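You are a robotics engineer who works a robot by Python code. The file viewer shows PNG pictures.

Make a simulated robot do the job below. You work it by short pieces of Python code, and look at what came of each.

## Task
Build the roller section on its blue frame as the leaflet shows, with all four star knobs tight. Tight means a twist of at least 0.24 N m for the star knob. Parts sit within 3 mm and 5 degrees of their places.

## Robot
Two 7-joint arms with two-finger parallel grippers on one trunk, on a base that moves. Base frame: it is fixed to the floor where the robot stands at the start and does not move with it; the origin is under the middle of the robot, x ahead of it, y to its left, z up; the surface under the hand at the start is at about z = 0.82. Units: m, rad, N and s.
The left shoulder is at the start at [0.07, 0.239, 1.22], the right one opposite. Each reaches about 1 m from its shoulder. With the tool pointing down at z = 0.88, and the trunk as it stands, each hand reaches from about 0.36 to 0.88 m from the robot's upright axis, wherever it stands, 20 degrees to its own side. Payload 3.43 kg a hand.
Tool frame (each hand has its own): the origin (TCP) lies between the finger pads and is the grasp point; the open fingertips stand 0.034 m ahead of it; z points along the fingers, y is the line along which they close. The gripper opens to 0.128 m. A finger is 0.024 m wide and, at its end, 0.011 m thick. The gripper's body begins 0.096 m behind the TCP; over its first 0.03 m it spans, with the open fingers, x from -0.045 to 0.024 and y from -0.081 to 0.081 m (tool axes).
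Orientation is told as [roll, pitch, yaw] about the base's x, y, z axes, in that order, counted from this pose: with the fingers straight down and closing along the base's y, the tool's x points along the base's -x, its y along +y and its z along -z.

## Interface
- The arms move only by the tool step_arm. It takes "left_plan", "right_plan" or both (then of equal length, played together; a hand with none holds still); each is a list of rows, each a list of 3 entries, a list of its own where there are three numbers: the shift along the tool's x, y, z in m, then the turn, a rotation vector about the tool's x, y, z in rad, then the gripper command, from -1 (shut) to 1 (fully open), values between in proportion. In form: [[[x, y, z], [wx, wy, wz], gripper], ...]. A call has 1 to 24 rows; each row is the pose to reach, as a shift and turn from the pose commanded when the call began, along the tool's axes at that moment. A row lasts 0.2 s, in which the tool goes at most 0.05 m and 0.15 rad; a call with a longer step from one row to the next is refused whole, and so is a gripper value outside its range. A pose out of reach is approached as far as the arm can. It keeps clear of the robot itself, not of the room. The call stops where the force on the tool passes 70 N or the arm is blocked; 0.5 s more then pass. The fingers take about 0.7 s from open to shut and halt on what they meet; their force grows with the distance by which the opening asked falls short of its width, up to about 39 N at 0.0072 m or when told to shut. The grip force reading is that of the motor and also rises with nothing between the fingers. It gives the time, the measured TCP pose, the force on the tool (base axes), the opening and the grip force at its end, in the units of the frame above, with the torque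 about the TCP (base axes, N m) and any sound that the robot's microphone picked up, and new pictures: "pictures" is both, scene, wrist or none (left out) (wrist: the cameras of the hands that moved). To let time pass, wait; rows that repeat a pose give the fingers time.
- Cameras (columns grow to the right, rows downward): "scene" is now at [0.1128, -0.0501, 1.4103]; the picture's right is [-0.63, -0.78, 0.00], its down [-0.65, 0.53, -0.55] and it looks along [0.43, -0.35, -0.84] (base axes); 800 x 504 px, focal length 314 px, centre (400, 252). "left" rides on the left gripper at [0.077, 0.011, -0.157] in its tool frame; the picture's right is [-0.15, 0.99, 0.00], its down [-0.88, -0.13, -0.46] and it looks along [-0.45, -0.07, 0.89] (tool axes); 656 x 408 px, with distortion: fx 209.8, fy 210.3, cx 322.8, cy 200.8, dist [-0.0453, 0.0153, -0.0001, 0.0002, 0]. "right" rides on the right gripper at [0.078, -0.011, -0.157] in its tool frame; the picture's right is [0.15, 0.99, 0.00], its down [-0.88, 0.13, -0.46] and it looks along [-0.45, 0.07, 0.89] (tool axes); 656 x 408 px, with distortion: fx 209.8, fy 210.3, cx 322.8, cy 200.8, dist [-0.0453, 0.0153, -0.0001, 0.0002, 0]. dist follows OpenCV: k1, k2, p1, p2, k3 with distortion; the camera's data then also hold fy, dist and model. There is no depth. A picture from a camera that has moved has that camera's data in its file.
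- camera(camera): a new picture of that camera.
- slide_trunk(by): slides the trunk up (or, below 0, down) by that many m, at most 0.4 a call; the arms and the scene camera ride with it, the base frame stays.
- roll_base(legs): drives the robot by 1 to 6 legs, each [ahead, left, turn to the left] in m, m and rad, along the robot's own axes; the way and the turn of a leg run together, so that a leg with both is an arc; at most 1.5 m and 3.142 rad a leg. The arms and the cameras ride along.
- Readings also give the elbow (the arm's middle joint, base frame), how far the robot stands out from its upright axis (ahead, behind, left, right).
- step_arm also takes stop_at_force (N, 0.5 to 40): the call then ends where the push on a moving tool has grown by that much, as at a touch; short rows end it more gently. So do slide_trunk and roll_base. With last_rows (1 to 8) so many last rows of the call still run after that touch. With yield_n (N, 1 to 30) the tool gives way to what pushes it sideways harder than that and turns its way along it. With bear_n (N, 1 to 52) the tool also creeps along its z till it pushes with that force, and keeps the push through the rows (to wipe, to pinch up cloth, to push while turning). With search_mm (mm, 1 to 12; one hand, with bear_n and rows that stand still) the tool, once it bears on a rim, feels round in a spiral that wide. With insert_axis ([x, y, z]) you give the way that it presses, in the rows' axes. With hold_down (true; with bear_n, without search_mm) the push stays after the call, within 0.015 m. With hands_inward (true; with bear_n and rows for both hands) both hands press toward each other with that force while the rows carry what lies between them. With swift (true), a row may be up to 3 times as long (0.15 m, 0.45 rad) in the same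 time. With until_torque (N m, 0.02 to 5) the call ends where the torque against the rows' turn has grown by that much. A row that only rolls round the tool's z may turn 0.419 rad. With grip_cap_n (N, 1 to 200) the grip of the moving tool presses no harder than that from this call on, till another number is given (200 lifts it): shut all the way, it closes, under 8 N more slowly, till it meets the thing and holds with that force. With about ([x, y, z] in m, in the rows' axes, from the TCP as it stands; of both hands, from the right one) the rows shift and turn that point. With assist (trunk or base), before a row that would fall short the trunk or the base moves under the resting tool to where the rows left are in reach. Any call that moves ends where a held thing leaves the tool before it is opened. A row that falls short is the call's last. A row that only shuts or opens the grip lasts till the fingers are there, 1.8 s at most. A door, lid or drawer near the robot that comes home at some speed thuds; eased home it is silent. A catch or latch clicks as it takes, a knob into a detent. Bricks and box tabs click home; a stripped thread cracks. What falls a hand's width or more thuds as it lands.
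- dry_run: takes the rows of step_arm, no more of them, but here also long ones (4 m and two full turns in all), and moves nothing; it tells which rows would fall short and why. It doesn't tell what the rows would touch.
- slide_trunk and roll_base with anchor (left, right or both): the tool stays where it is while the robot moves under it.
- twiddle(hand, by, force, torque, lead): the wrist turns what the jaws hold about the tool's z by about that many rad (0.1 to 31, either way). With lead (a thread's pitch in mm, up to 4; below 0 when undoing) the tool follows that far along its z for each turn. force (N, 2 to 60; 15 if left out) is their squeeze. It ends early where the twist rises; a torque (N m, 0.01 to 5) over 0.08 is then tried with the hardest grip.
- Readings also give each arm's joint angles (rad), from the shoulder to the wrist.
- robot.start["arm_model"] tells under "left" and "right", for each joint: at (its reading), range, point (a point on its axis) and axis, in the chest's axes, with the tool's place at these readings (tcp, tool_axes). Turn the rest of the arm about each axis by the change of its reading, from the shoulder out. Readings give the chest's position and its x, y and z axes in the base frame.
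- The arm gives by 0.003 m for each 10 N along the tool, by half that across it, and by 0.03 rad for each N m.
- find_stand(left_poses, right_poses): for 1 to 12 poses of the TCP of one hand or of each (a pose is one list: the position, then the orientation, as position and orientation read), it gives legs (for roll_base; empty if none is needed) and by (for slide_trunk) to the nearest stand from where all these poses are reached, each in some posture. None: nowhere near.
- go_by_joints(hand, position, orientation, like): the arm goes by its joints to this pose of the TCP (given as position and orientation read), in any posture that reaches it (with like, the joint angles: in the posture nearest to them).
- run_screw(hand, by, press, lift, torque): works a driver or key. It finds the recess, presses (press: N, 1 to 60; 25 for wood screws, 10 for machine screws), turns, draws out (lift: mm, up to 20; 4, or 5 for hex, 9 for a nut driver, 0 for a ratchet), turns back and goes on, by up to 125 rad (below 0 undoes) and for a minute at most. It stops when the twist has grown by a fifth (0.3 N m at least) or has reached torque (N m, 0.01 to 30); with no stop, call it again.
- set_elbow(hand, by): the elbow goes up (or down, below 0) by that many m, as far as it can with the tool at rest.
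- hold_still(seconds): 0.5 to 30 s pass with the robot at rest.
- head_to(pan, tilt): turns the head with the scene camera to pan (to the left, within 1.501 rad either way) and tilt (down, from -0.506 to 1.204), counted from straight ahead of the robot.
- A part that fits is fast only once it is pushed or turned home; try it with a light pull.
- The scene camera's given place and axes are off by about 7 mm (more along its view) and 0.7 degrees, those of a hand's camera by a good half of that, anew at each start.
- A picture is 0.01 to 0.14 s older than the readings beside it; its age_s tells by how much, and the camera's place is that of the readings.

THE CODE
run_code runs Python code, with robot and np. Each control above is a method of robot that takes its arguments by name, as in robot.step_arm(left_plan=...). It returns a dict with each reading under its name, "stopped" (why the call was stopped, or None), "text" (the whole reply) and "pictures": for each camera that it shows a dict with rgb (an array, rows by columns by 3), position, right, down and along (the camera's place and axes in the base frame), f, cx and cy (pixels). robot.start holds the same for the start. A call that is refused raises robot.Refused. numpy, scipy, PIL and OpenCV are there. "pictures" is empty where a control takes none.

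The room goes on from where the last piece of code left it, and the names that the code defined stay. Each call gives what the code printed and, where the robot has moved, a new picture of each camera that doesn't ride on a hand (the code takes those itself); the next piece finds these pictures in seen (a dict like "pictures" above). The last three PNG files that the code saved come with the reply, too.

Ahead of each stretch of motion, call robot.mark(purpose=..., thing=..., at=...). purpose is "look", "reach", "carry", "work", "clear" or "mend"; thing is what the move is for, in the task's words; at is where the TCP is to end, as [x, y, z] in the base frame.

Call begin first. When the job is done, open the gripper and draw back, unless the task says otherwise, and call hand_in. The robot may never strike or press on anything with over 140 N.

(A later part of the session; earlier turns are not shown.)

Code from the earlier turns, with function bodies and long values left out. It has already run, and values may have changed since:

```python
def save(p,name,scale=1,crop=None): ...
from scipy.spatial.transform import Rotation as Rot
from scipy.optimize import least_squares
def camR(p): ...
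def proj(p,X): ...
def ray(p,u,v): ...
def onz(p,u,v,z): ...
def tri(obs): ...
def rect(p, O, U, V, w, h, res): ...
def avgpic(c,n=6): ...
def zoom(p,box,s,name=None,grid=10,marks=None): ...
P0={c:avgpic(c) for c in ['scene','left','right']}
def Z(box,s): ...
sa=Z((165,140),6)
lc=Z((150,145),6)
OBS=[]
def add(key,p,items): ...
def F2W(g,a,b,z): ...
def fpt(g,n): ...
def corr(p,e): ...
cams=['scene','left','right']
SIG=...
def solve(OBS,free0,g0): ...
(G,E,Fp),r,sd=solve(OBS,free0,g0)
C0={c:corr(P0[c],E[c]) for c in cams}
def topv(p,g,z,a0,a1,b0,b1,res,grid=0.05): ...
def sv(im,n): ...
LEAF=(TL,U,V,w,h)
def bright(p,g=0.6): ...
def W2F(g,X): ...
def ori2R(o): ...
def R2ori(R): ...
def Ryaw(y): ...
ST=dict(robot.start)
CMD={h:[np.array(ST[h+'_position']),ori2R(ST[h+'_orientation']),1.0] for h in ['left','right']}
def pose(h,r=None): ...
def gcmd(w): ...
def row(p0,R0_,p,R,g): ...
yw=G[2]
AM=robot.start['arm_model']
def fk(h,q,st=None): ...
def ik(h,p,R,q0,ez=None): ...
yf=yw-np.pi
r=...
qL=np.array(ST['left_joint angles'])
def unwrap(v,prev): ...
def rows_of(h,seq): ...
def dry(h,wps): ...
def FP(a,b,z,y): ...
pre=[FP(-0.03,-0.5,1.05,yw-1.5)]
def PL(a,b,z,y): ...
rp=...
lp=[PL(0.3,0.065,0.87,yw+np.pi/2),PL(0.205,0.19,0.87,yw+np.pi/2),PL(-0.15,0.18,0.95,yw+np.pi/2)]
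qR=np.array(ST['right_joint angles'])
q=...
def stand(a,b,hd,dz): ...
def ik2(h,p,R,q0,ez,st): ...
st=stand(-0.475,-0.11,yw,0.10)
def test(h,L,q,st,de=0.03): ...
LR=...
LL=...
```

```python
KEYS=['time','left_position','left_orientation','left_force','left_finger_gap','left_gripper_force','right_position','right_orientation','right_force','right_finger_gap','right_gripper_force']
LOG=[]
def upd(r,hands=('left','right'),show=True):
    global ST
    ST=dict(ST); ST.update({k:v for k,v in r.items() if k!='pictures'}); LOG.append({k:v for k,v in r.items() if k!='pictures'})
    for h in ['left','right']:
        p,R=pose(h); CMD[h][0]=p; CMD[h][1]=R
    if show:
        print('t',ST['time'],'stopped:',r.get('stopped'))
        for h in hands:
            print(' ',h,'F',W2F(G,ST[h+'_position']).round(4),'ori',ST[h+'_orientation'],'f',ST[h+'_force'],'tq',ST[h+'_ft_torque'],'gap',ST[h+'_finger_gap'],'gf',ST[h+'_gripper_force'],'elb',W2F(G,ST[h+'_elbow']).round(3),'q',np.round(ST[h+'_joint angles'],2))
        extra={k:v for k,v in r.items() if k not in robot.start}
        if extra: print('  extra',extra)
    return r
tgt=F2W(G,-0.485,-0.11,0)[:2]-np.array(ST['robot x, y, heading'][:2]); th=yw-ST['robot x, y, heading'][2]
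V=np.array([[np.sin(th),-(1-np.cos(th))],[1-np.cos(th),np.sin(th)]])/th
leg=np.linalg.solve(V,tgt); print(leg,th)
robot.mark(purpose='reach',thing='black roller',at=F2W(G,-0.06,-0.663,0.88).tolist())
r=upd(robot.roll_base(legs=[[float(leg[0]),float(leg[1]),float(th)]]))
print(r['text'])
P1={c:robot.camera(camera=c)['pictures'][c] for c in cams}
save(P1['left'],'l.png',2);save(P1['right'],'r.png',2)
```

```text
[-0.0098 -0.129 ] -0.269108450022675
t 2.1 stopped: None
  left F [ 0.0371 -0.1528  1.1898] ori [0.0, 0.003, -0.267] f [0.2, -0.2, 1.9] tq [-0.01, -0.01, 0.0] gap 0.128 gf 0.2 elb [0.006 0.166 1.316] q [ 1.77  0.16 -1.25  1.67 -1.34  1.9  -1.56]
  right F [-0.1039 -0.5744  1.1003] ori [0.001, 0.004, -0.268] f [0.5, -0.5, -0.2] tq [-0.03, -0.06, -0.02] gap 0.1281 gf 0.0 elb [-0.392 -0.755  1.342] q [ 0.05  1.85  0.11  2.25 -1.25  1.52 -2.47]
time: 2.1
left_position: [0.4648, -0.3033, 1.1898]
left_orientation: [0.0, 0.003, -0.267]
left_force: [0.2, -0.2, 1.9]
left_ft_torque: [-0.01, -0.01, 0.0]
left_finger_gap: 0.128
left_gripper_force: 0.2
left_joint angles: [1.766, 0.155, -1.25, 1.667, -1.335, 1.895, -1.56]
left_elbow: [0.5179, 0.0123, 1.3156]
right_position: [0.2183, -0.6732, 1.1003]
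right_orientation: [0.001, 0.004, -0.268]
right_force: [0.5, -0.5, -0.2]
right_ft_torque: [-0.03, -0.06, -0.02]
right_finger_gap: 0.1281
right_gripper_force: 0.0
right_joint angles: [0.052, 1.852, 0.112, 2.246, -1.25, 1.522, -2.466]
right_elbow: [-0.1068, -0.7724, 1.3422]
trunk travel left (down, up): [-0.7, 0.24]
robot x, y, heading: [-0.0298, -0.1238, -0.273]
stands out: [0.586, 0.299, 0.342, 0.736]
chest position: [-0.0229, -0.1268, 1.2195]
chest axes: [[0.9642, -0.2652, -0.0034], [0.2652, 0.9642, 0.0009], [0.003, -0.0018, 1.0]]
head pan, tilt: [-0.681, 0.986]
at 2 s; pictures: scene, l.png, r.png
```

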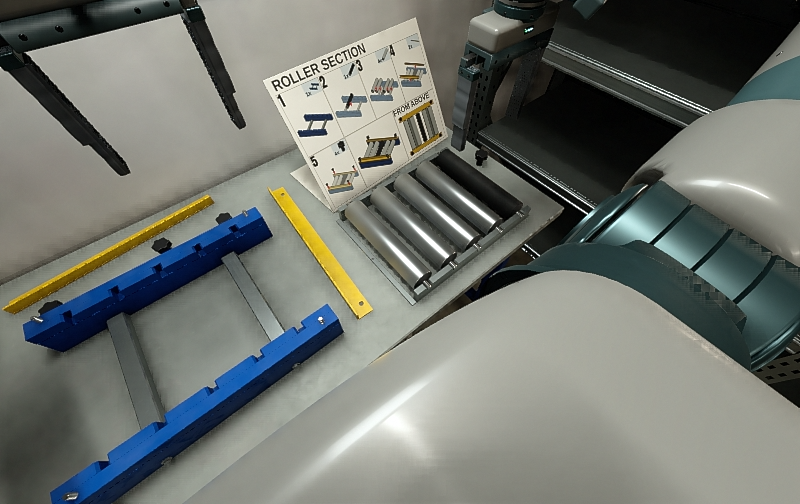

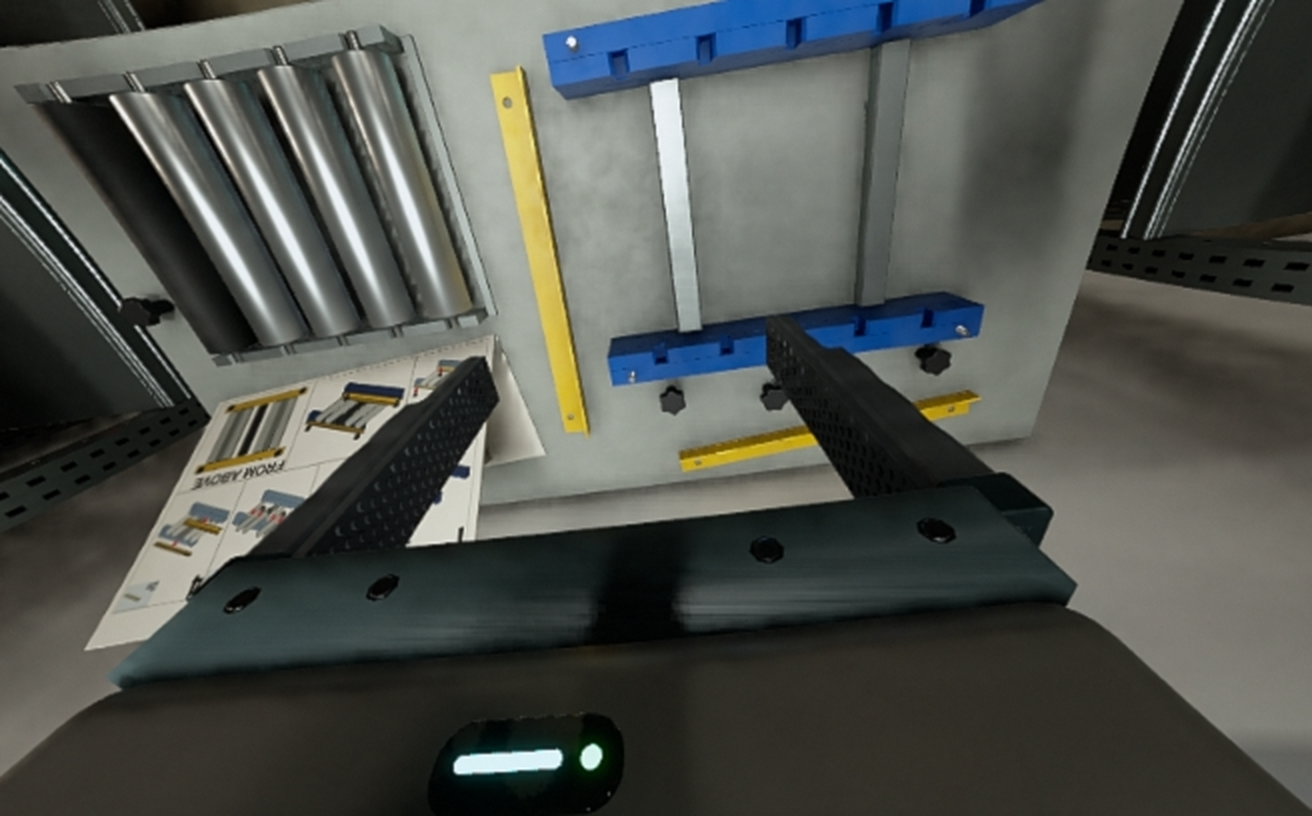

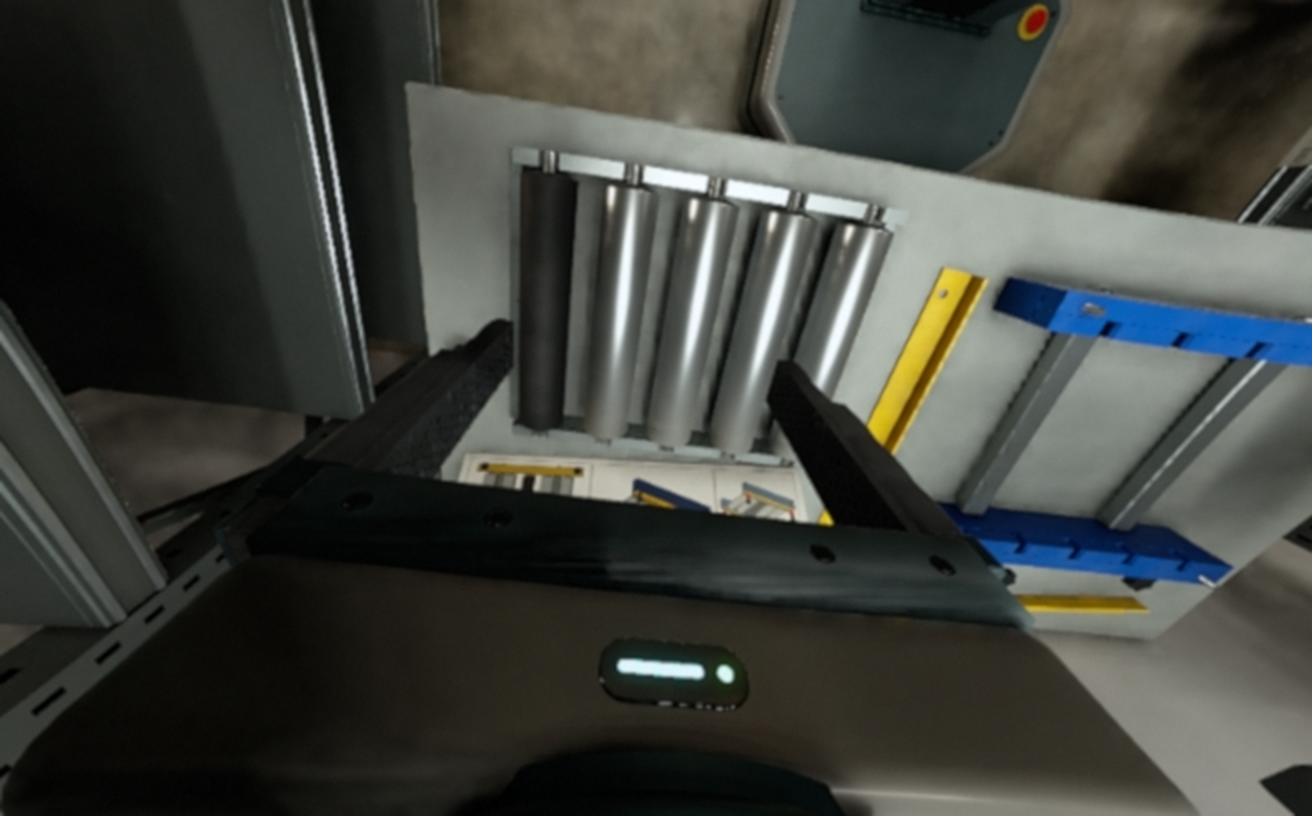

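```python
C1={c:corr(P1[c],E[c]) for c in cams}
TL,U,V,w,h=LEAF
sv(rect(C1['scene'],TL-0.01*U-0.01*V,U,V,w+.02,h+.02,0.0003),'a.png')
zoom(P1['right'],(240,60,520,245),5,'b.png',grid=10)
zoom(P1['left'],(0,0,330,225),5,'c.png',grid=10)
```

```text
at 2 s; pictures: a.png, b.png, c.png
```

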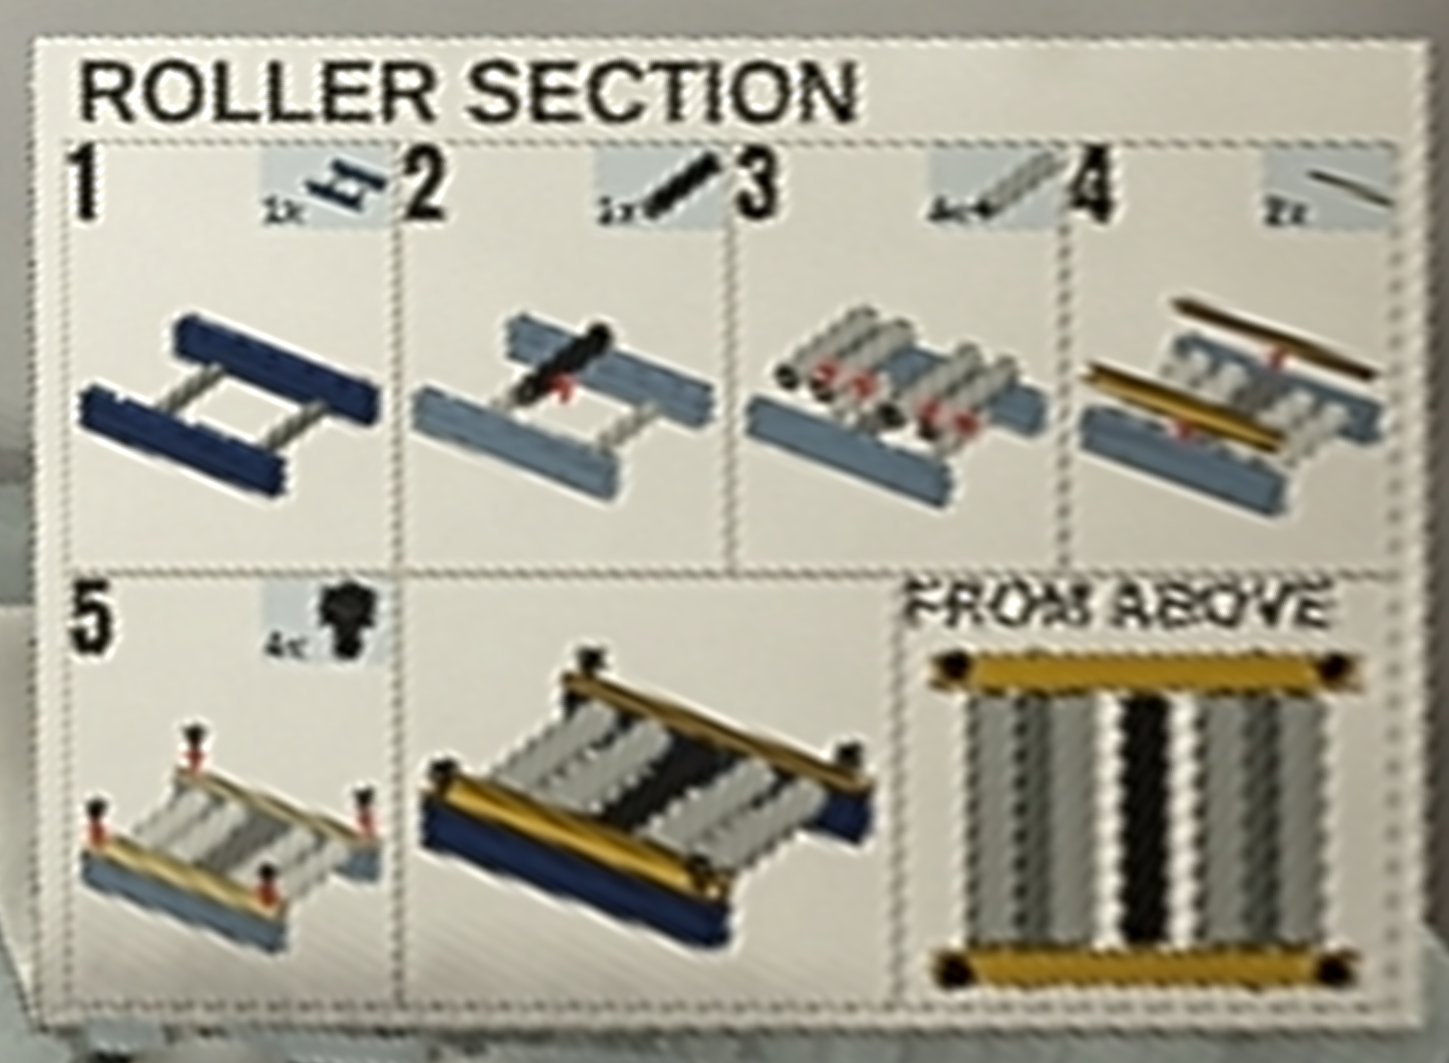

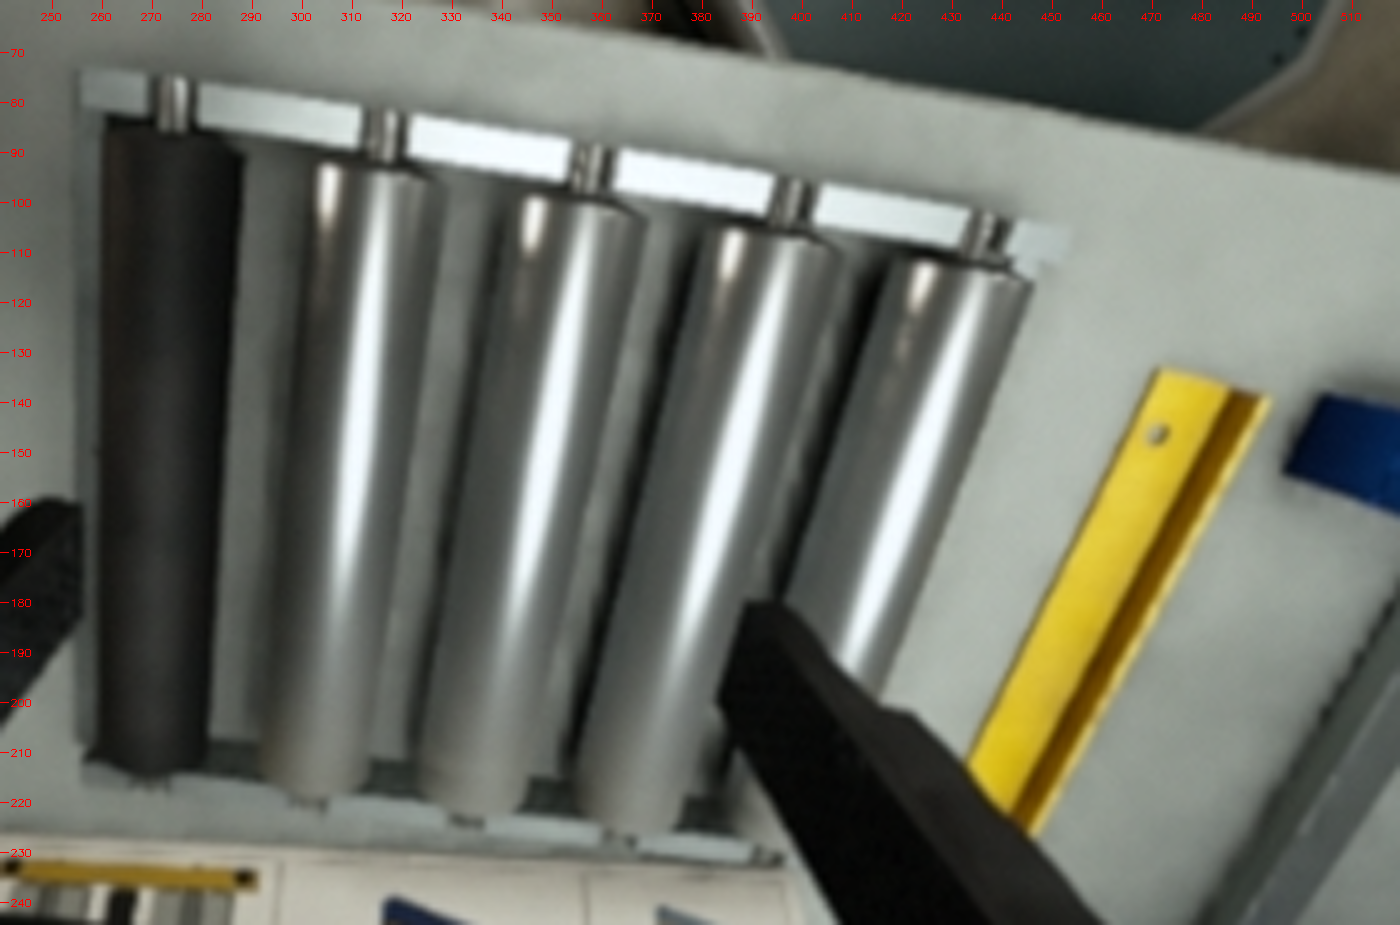

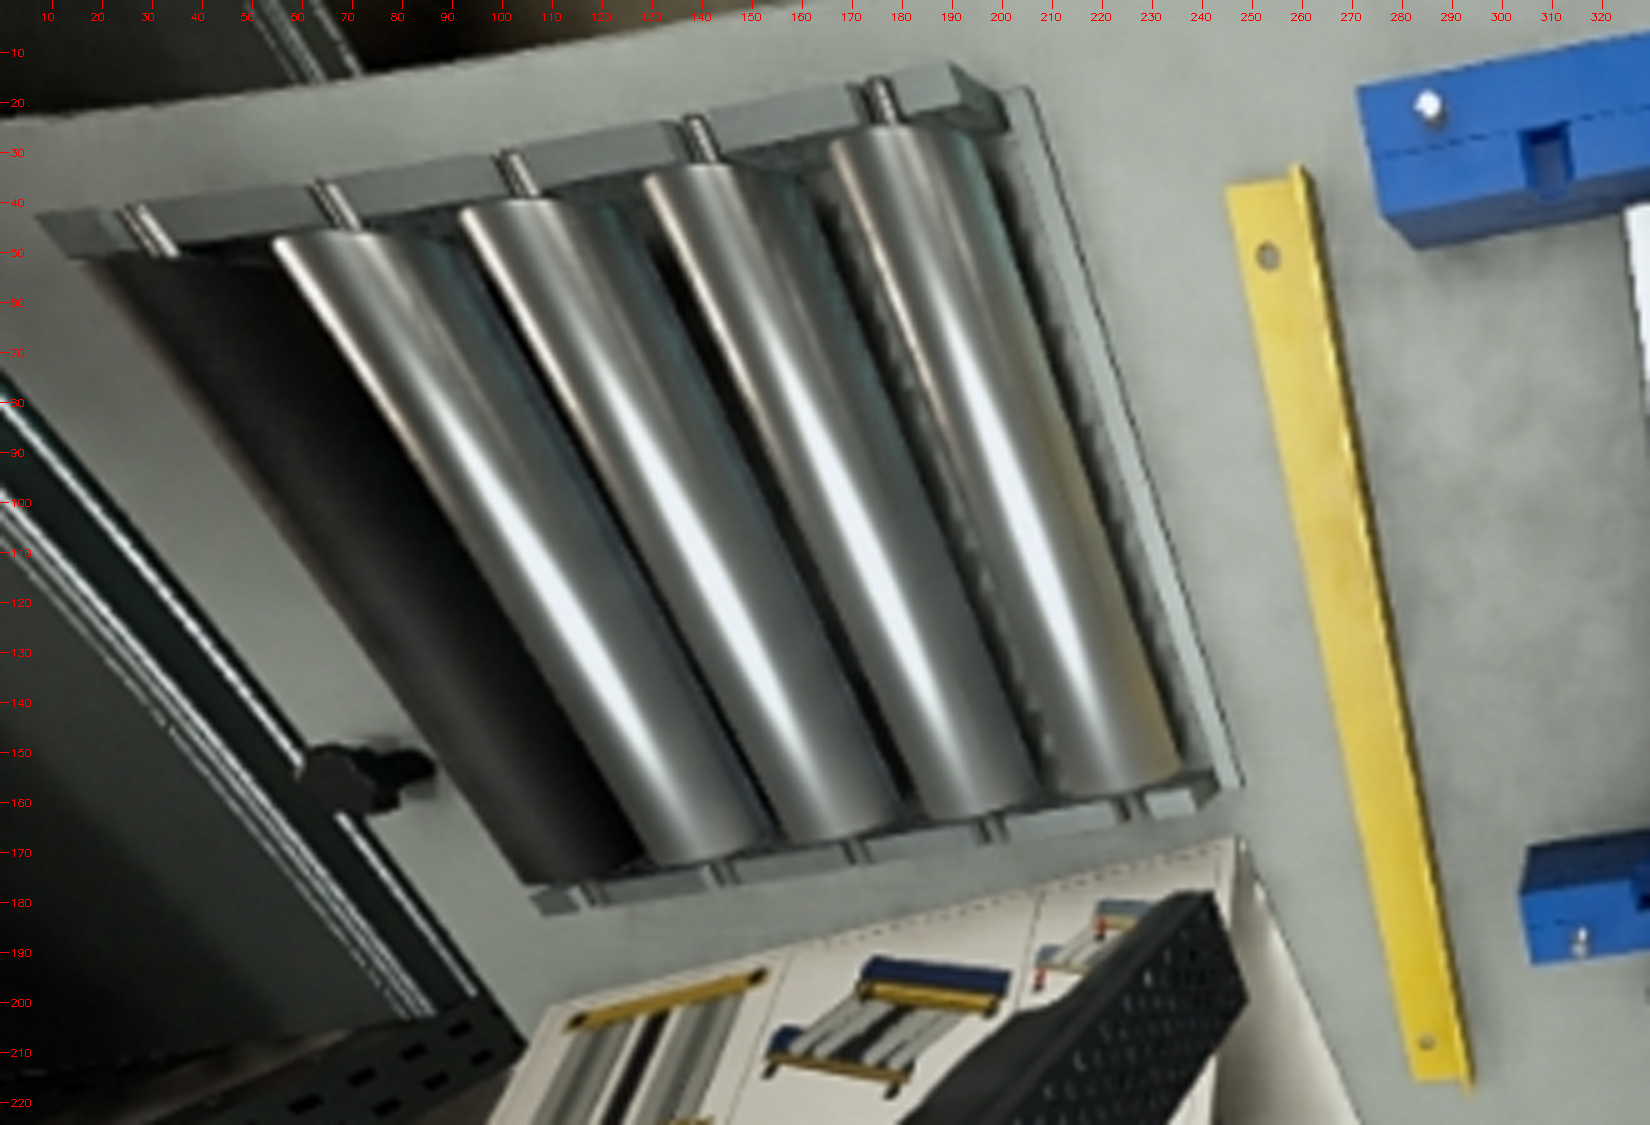

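```python
zoom(P1['scene'],(320,130,580,330),6,'a.png',grid=10)
zoom(P1['right'],(455,125,656,315),6,'b.png',grid=10)
zoom(P1['left'],(290,135,510,245),7,'c.png',grid=10)
```

```text
at 2 s; pictures: a.png, b.png, c.png
```

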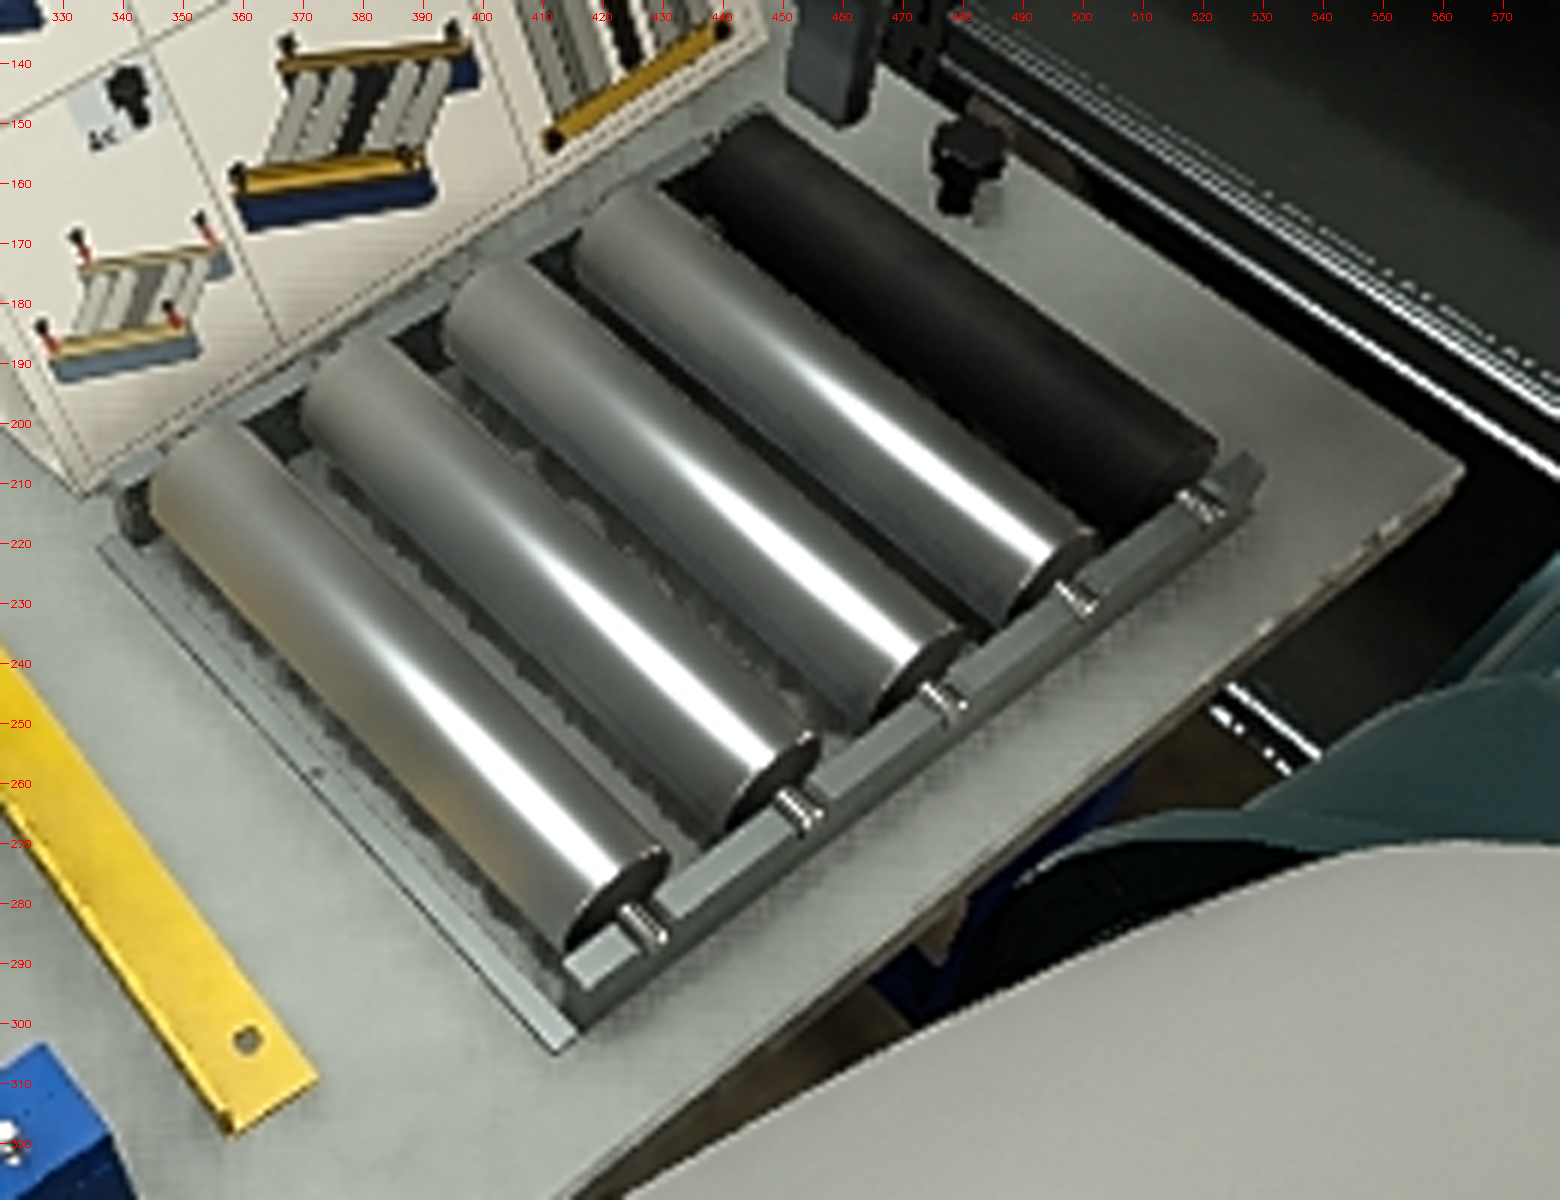

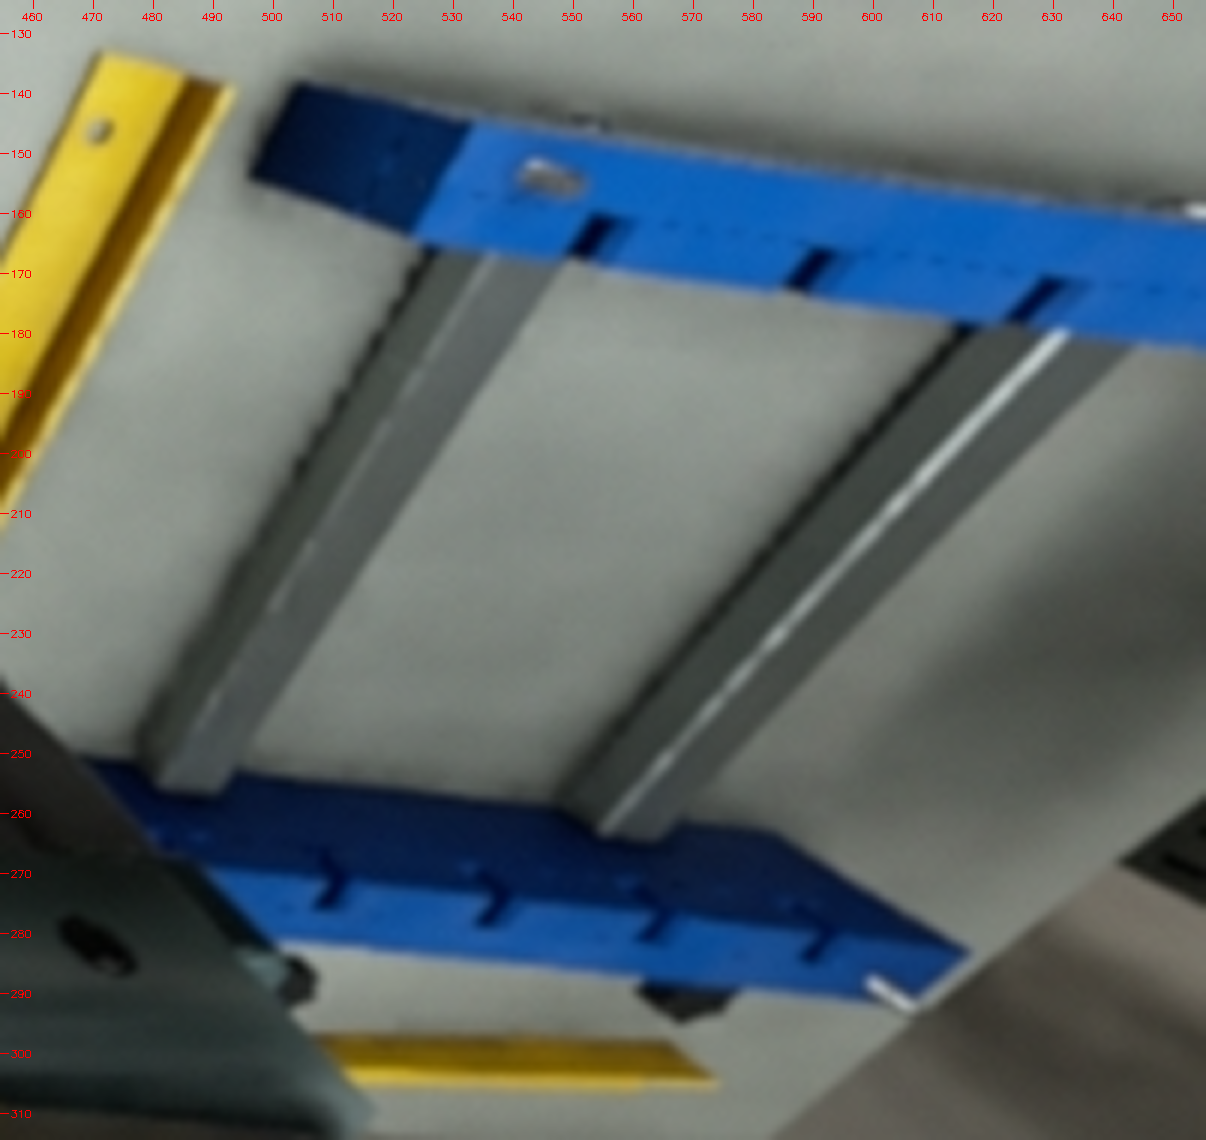

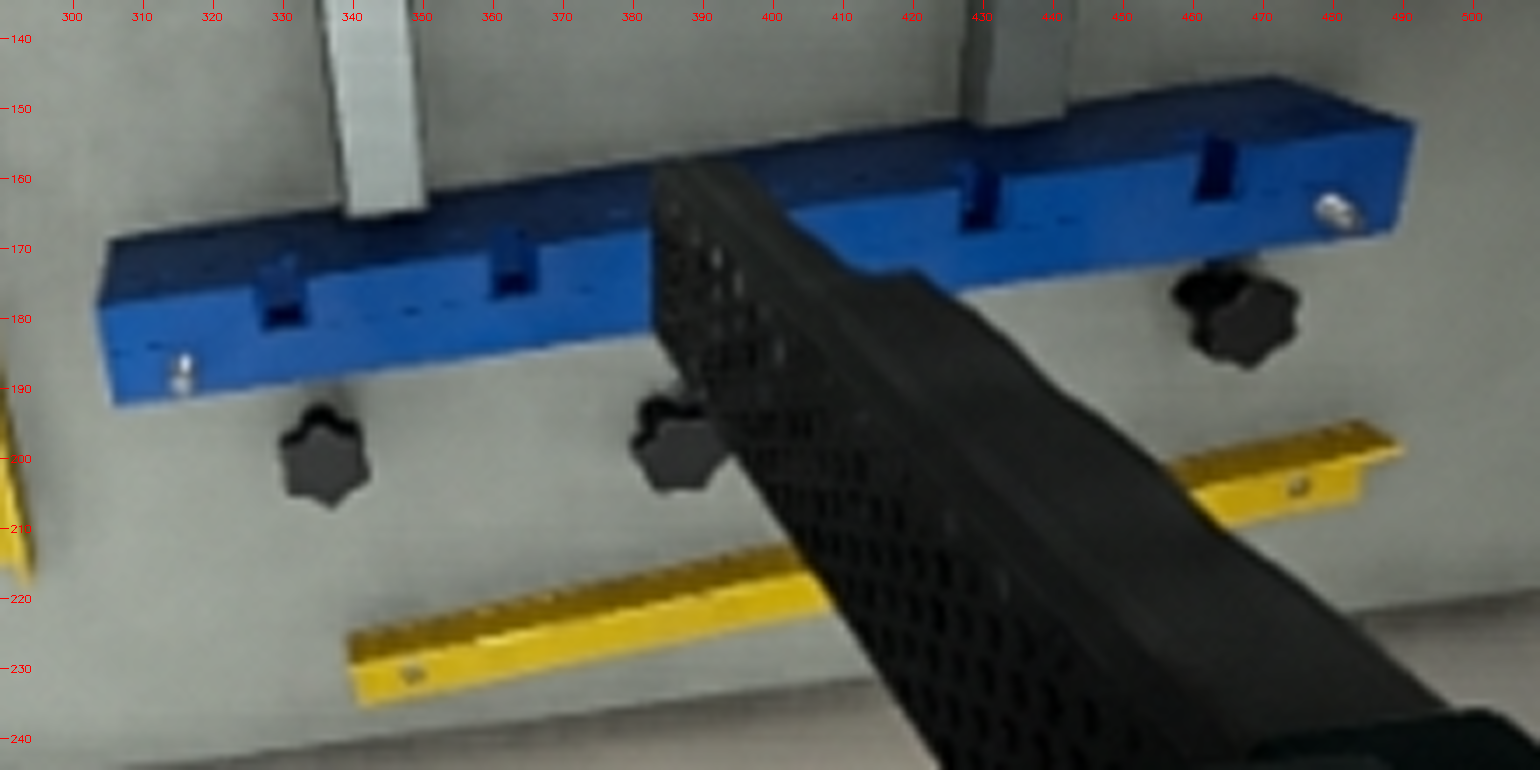

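```python
from scipy.ndimage import map_coordinates
PICS={}  # name -> (cam, pic, stand)
for c in cams: PICS[c+'0']=(c,P0[c],0); PICS[c+'1']=(c,P1[c],1)
PTS=[(k+'0',n,np.array(uv)) for k,p,n,uv in OBS]
def addp(pn,z,items):
    for n,X,Y in items: PTS.append((pn,n,np.array(z(X,Y))))
addp('right1',Z((240,60),5),[('r5n',176,76),('r4n',388,110),('r3n',594,145),('r2n',795,179),('r1n',990,212),('hBn',1157,433)])
addp('left1',Z((0,0),5),[('r1n',877,77),('r2n',692,115),('r3n',507,150),('r4n',322,181),('r5n',137,206),('r1f',1133,820),('r2f',994,841),('r3f',860,862),('r4f',725,884),('r5f',595,905),('hBn',1269,257),('hBf',1427,1042),('NRot',1356,88),('NRit',1383,217),('NRib',1418,250),('NRs1',1428,103),('k4',337,782)])
addp('scene1',Z((320,130),6),[('r1n',656,935),('r2n',811,818),('r3n',955,706),('r4n',1088,605),('r5n',1213,513),('hBn',247,1040),('NRit',44,1043),('NRot',110,1133),('k4',968,140)])
addp('right0',Z((40,0),4),[('r5f',372,436),('r4f',537,502),('r3f',688,560),('r2f',836,620),('r1f',976,675)])
PTS.append(('right0','k4',np.array([70.,33])));PTS.append(('scene0','k4',np.array([602.5,159])))
addp('right1',Z((455,125),6),[('NRob',298,82),('NRib',248,177),('NRot',474,122),('NRit',413,233),('FLit',972,952),('FLib',775,831),('NRs0',533,175),('NRs1',570,182)])
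addp('left1',Z((290,135),7),[('FRib',108,240),('FRit',97,303),('FRot',113,406),('FLib',1279,75),('FLit',1416,123),('FLot',1394,231),('FRs0',183,365),('FRs1',182,384),('FLs0',1326,206),('FLs1',1350,217),('k3',325,465),('k2',679,452),('k1',1245,322),('hAR',414,675),('hAL',1299,487)])
addp('left0',lc,[('k1',1169,376),('hAR',500,507),('hAL',1240,519)])
addp('scene0',sa,[('k3',1123,197)])
PAR={'G':G.copy(),'tray':np.array([-0.0615,-0.523,0.0,0.07,0.868,0.138]),'odo':np.zeros(3)}
for c in cams: PAR['E'+c]=E[c].copy()
for n,X in dict(Fp,k1=[0.7166,-0.0154,0.865],k3=[0.633,-0.335,0.865],k4=[0.274,-0.875,0.862],hAR=[0.759,-0.344,0.835],hAL=[0.818,0.012,0.835]).items(): PAR[n]=np.array(X,float)
GF=G.copy()   # fixed working coordinates (a,b)
PSIG=np.array([.0005]*3+[.001]*3)
def cam_of(pn,par=None):
    par=par or PAR; c,p,stn=PICS[pn]
    q=corr(p,par['E'+c]+par.get('d'+pn,0))
    if stn==0:
        o=par['odo'];Rz=Rot.from_euler('z',o[2]).as_matrix()
        q['position']=Rz@q['position']+[o[0],o[1],0]
        for k in('right','down','along'): q[k]=Rz@q[k]
    return q
def traypt(par,i,s):
    a,b,y,pt,z,hl=par['tray'];db=(3-i)*pt
    return F2W(GF,a+s*np.cos(y)-db*np.sin(y),b+s*np.sin(y)+db*np.cos(y),z)
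def point(par,n):
    if n in par: return par[n]
    if n[0]=='r': return traypt(par,int(n[1]),par['tray'][5]*(1 if n[2]=='f' else -1))
    return fpt(par['G'],n)
FEDGES=[]
for A in 'FN':
    for io in 'io':
        for tb in 'tb': FEDGES.append((A+'L'+io+tb,A+'R'+io+tb))
    for B in 'LR':
        for tb in 'tb': FEDGES.append((A+B+'i'+tb,A+B+'o'+tb))
        for io in 'io': FEDGES.append((A+B+io+'t',A+B+io+'b'))
def isblue(c): return (c[...,2]>1.6*c[...,0]+8)&(c[...,2]>1.15*c[...,1])
def edge_search(q,A,B,test,W=3.0,step=3.0,t0=0.04,t1=0.96):
    uv=proj(q,np.array([A,B])); 
    ts=np.linspace(t0,t1,200); X=A+ts[:,None]*(B-A); uv=proj(q,X); h,w=q['rgb'].shape[:2]
    ok=(uv[:,0]>W+2)&(uv[:,0]<w-W-3)&(uv[:,1]>W+2)&(uv[:,1]<h-W-3)
    out=[];last=None;img=q['rgb'].astype(float);s=np.arange(-W,W+.01,0.25)
    for i in np.where(ok)[0]:
        if i==199 or (last is not None and np.linalg.norm(uv[i]-last)<step): continue
        last=uv[i];d=uv[i+1]-uv[i];d/=np.linalg.norm(d)+1e-9;n=np.array([-d[1],d[0]])
        pr=0
        for o in(-1,0,1):
            xy=uv[i]+s[:,None]*n+o*d
            pr=pr+np.stack([map_coordinates(img[...,k],[xy[:,1],xy[:,0]],order=1) for k in range(3)],1)/3
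        c0,c1=pr[:3].mean(0),pr[-3:].mean(0)
        if not test(c0,c1): continue
        f=(pr-c0)@(c1-c0)/((c1-c0)@(c1-c0))
        k=np.where((f[:-1]<.5)&(f[1:]>=.5))[0]
        if len(k)!=1 or f.max()>1.35 or f.min()<-.35: continue
        k=k[0];so=s[k]+0.25*(.5-f[k])/(f[k+1]-f[k])
        out.append((ts[i],*(uv[i]+so*n),*n))
    return np.array(out).reshape(-1,5)
def bluetest(c0,c1):
    b0,b1=isblue(c0),isblue(c1)
    if b0 and b1: return np.linalg.norm(c0-c1)>45
    o=c1 if b0 else c0
    return (b0 or b1) and o.min()>60 and np.linalg.norm(c0-c1)>40
EDG={}
def visible(q,n0,n1):
    g=PAR['G'];c=W2F(g,q['position']);A=1 if n0[0]=='F' else -1
    face={'t':True,'b':False,'i':A*c[0]<g[6],'o':A*c[0]>g[7],'L':c[1]>g[5],'R':c[1]<-g[5]}
    return any(face[x] for x,y in zip(n0[1:],n1[1:]) if x==y)
def find_edges(pn,skipb=False):
    q=cam_of(pn);L=[]
    for n0,n1 in FEDGES:
        if not visible(q,n0,n1) or (skipb and n0[3]=='b' and n1[3]=='b'): continue
        e=edge_search(q,point(PAR,n0),point(PAR,n1),bluetest)
        if len(e)>=2: L.append((n0,n1,e))
    EDG[pn]=L
def BA(keys=None,use=None,verbose=True):
    use=use or list(PICS)
    for pn in use: PAR.setdefault('d'+pn,np.zeros(6))
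    keys=keys or [k for k in PAR if k[0]!='d' or k[1:] in use]
    sizes=[len(PAR[k]) for k in keys]
    def unpack(x):
        par=dict(PAR);i=0
        for k,n in zip(keys,sizes): par[k]=x[i:i+n];i+=n
        return par
    byp={pn:[(n,uv) for p_,n,uv in PTS if p_==pn] for pn in use}
    def res(x,detail=False):
        par=unpack(x);r=[];D={};cache={}
        def pt(n):
            if n not in cache: cache[n]=point(par,n)
            return cache[n]
        for pn in use:
            q=cam_of(pn,par);rp=re=np.zeros(0)
            if byp[pn]: rp=((proj(q,np.array([pt(n) for n,_ in byp[pn]]))-np.array([uv for _,uv in byp[pn]]))/0.6).ravel()
            if EDG.get(pn):
                X=np.vstack([pt(a)+e[:,:1]*(pt(b)-pt(a)) for a,b,e in EDG[pn]]);ee=np.vstack([e for a,b,e in EDG[pn]])
                wgt=np.concatenate([np.full(len(e),min(1,np.sqrt(5/len(e)))) for a,b,e in EDG[pn]])
                re0=((proj(q,X)-ee[:,1:3])*ee[:,3:5]).sum(1);re=re0*wgt/0.4
            else: re0=re
            D[pn]=(rp*.6,re0);r+=[rp,re,par['d'+pn]/PSIG]
        for c in cams: r.append(par['E'+c]/SIG[c])
        r.append(par['odo']/[.003,.003,.005])
        r.append((x-x0)/0.05)
        for fn in PRIORS: r.append(np.atleast_1d(fn(par)))
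        return D if detail else np.concatenate(r)
    x0=np.concatenate([PAR[k] for k in keys])
    s=least_squares(res,x0,loss='soft_l1',x_scale=0.002,max_nfev=15)
    PAR.update(unpack(s.x));sd=unpack(np.sqrt(np.diag(np.linalg.inv(s.jac.T@s.jac))))
    if verbose:
        for pn,(rp,re) in res(s.x,True).items(): print(pn,'pts',len(rp)//2,round(float(np.sqrt(np.mean(rp**2))),2) if len(rp) else '','edges',len(re),round(float(np.median(np.abs(re))),2) if len(re) else '',PAR['d'+pn]*1000)
        for k in keys:
            if k[0]!='d': print(k,W2F(GF,PAR[k]) if (len(PAR[k])==3 and k!='odo') else PAR[k],'+-',(sd[k]*1000).round(1))
    return sd
PRIORS=[]
import time;t=time.time()
BA(verbose=False)
for pn in PICS: find_edges(pn)
BA();print(time.time()-t)
```

```text
scene0 pts 25 0.29 edges 344 0.12 [ 0.0608 -0.0116  0.0585 -0.3376 -0.1543  0.5351]
scene1 pts 9 0.28 edges 383 0.12 [-0.0183  0.0454 -0.0575  0.3081  0.1063 -0.5173]
left0 pts 21 0.46 edges 268 0.12 [-0.2736 -0.0529  0.5632  0.7666  0.0203  0.3611]
left1 pts 32 0.45 edges 220 0.13 [ 0.297   0.0863 -0.4147 -0.4725 -0.1434 -0.3128]
right0 pts 18 0.31 edges 204 0.11 [ 0.4158 -0.1629  0.1619  0.0371  0.4199 -0.1647]
right1 pts 14 0.47 edges 229 0.21 [-0.3764  0.1759 -0.228   0.0932 -0.4978  0.0444]
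G [ 0.47   -0.1478 -0.2662  0.8339  0.0687  0.2064  0.1263  0.1611  0.1498  0.1822  0.014 ] +- [3.6 3.1 3.5 5.8 0.6 1.5 0.9 1.2 1.1 1.3 0.6]
tray [-0.0614 -0.5256 -0.002   0.0707  0.8646  0.1383] +- [3.2 2.6 3.9 0.6 5.7 1.1]
odo [-0.0013 -0.0008 -0.0011] +- [1.3 1.7 1. ]
Escene [ 0.0078  0.0046  0.0002 -0.0021 -0.0042  0.001 ] +- [2.8 2.8 5.2 1.4 2.3 3. ]
Eleft [ 0.0006  0.0013  0.0073  0.0096 -0.0039  0.0011] +- [2.6 2.5 5.2 2.2 2.1 3.1]
Eright [ 0.0007  0.0004 -0.0066  0.0042 -0.0015 -0.0037] +- [2.8 2.3 5.2 1.9 1.9 3.2]
k2 [ 0.2293 -0.0131  0.8639] +- [5.1 3.3 6.4]
hBf [ 0.2284 -0.284   0.8382] +- [4.3 2.9 6.1]
hBn [-0.1326 -0.2667  0.8339] +- [3.1 2.3 5.9]
k1 [0.2088 0.1906 0.8612] +- [5.7 4.4 7.1]
k3 [ 0.2143 -0.1423  0.8653] +- [5.4 3.2 7.2]
k4 [ 0.0006 -0.7513  0.8674] +- [3.4 5.2 6.4]
hAR [ 0.334  -0.1174  0.8358] +- [6.1 3.7 7.8]
hAL [0.2993 0.2439 0.834 ] +- [6.9 4.8 7.7]
9.185255289077759
at 2 s; pictures: none, as the robot has not moved
```

```python
def tool2w(h,X,st=None):
    p,R=pose(h,st); return p+np.atleast_2d(X)@R.T
ims=[]
for h,boxes in [('left',[(215,160,275,220),(365,140,425,200)]),('right',[(215,145,275,205),(365,160,425,220)])]:
    Xs=np.array([[x,s*y,0.034] for s in(-1,1) for x in(.012,-.012) for y in(.064,)]+[[.012,s*.075,.034] for s in (-1,1)])
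    uv0=proj(P1[h],tool2w(h,Xs));uv=proj(cam_of(h+'1'),tool2w(h,Xs));print(h,np.hstack([uv0,uv]).round(1))
    ims.append(np.hstack([zoom(bright(P1[h],0.5),b,12,None,10,uv0) for b in boxes]))
sv(np.vstack(ims),'a.png')
```

```text
left [[256.5 182.4 252.3 178.4]
 [263.2 203.9 259.5 200.7]
 [388.8 163.5 389.4 158.8]
 [389.  186.9 389.5 183.1]
 [245.7 184.  241.2 180. ]
 [400.6 161.9 401.6 157.1]]
right [[256.9 161.6 258.2 161.6]
 [256.8 185.1 258.  184.4]
 [389.9 180.4 386.9 179.4]
 [383.2 202.1 380.5 200.4]
 [245.1 159.9 246.7 160. ]
 [400.7 182.  397.4 180.8]]
at 2 s; pictures: a.png
```

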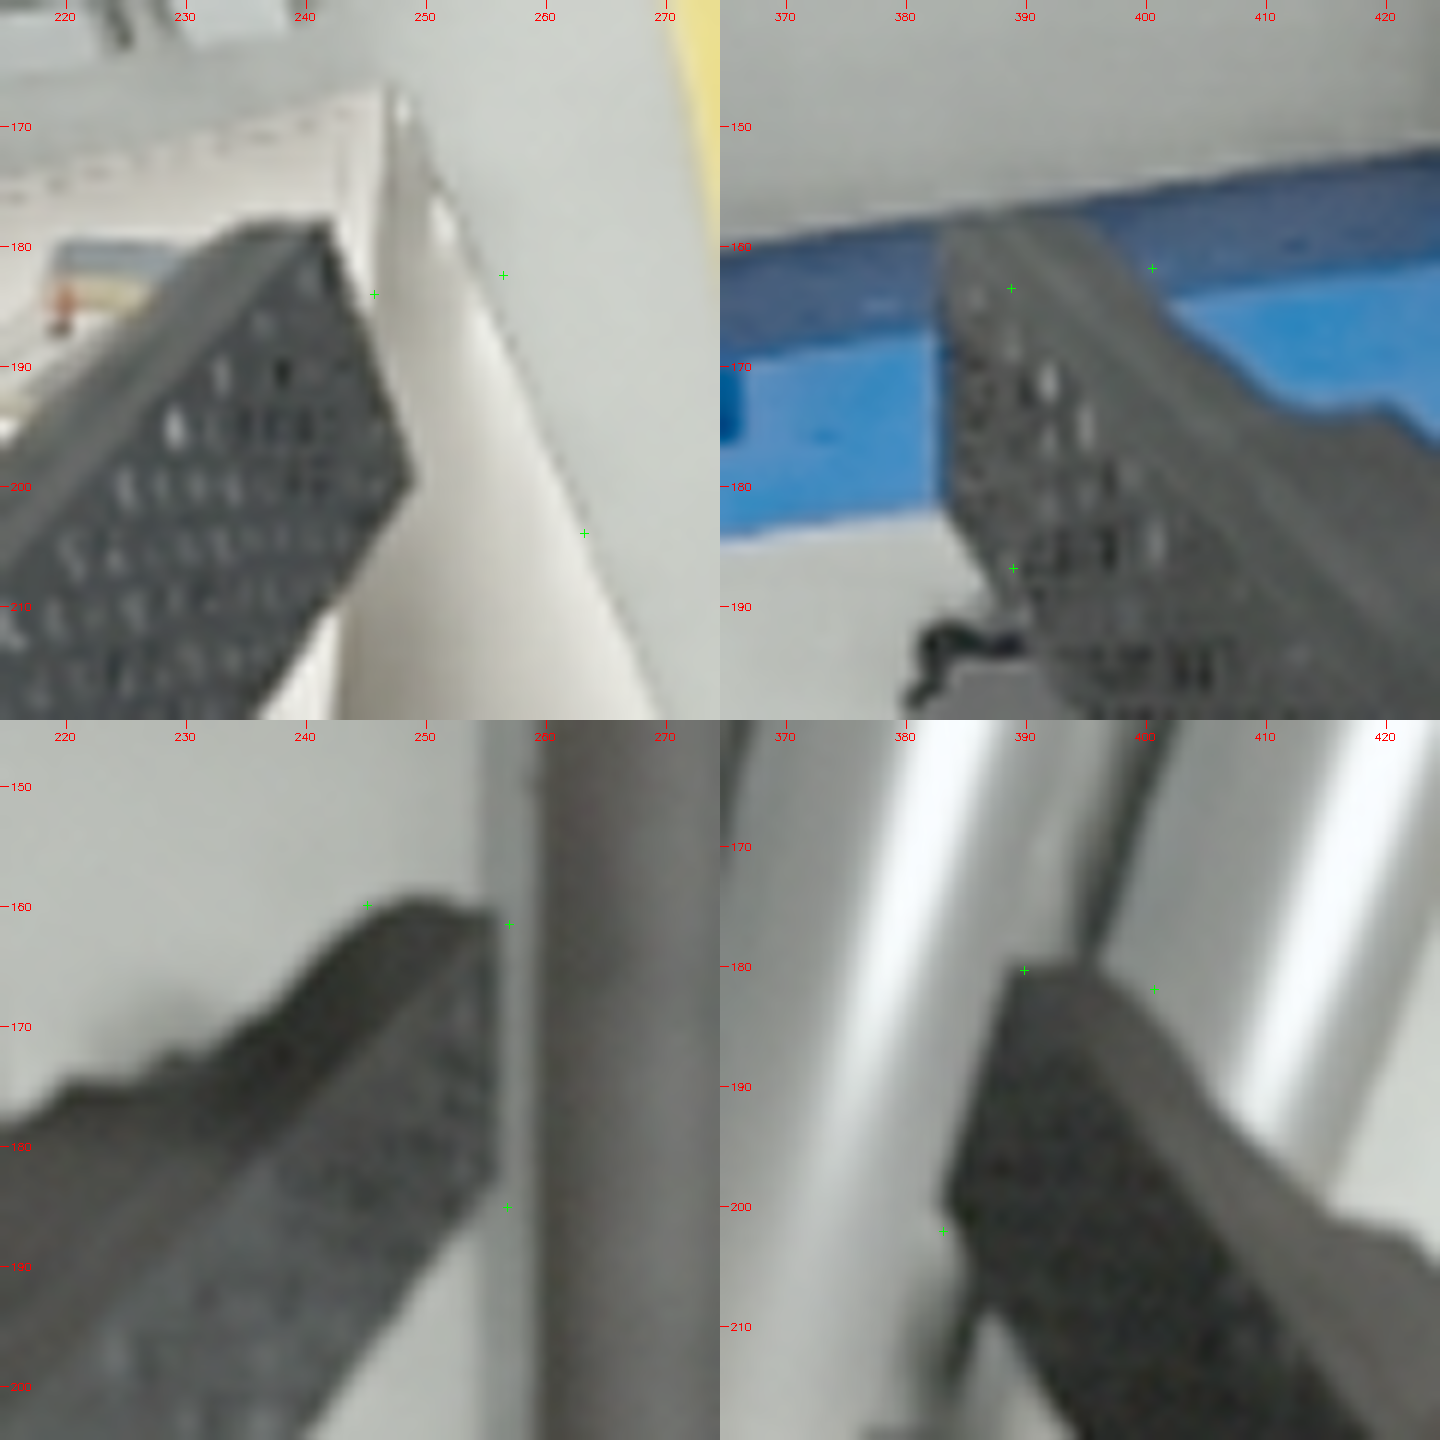

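```python
PST={pn:(robot.start if pn[-1]=='0' else dict(ST)) for pn in PICS}
ims=[]
for h,boxes in [('left',[(95,140,155,200),(210,90,270,150)]),('right',[(430,105,490,165),(490,80,550,140)])]:
    Xs=np.array([[x,s*y,0.034] for s in(-1,1) for x in(.012,-.012) for y in(.064,)])
    uv0=proj(corr(P0['scene'],PAR['Escene']),tool2w(h,Xs,robot.start));print(h,uv0.round(1))
    ims.append(np.hstack([zoom(bright(P0['scene'],0.5),b,12,None,10,uv0) for b in boxes]))
sv(np.vstack(ims),'a.png')
```

```text
left [[232.9 133.4]
 [225.5 124.4]
 [124.4 177.4]
 [119.1 166.1]]
right [[511.3 123. ]
 [501.1 116.8]
 [461.1 152.3]
 [451.  145. ]]
at 2 s; pictures: a.png
```

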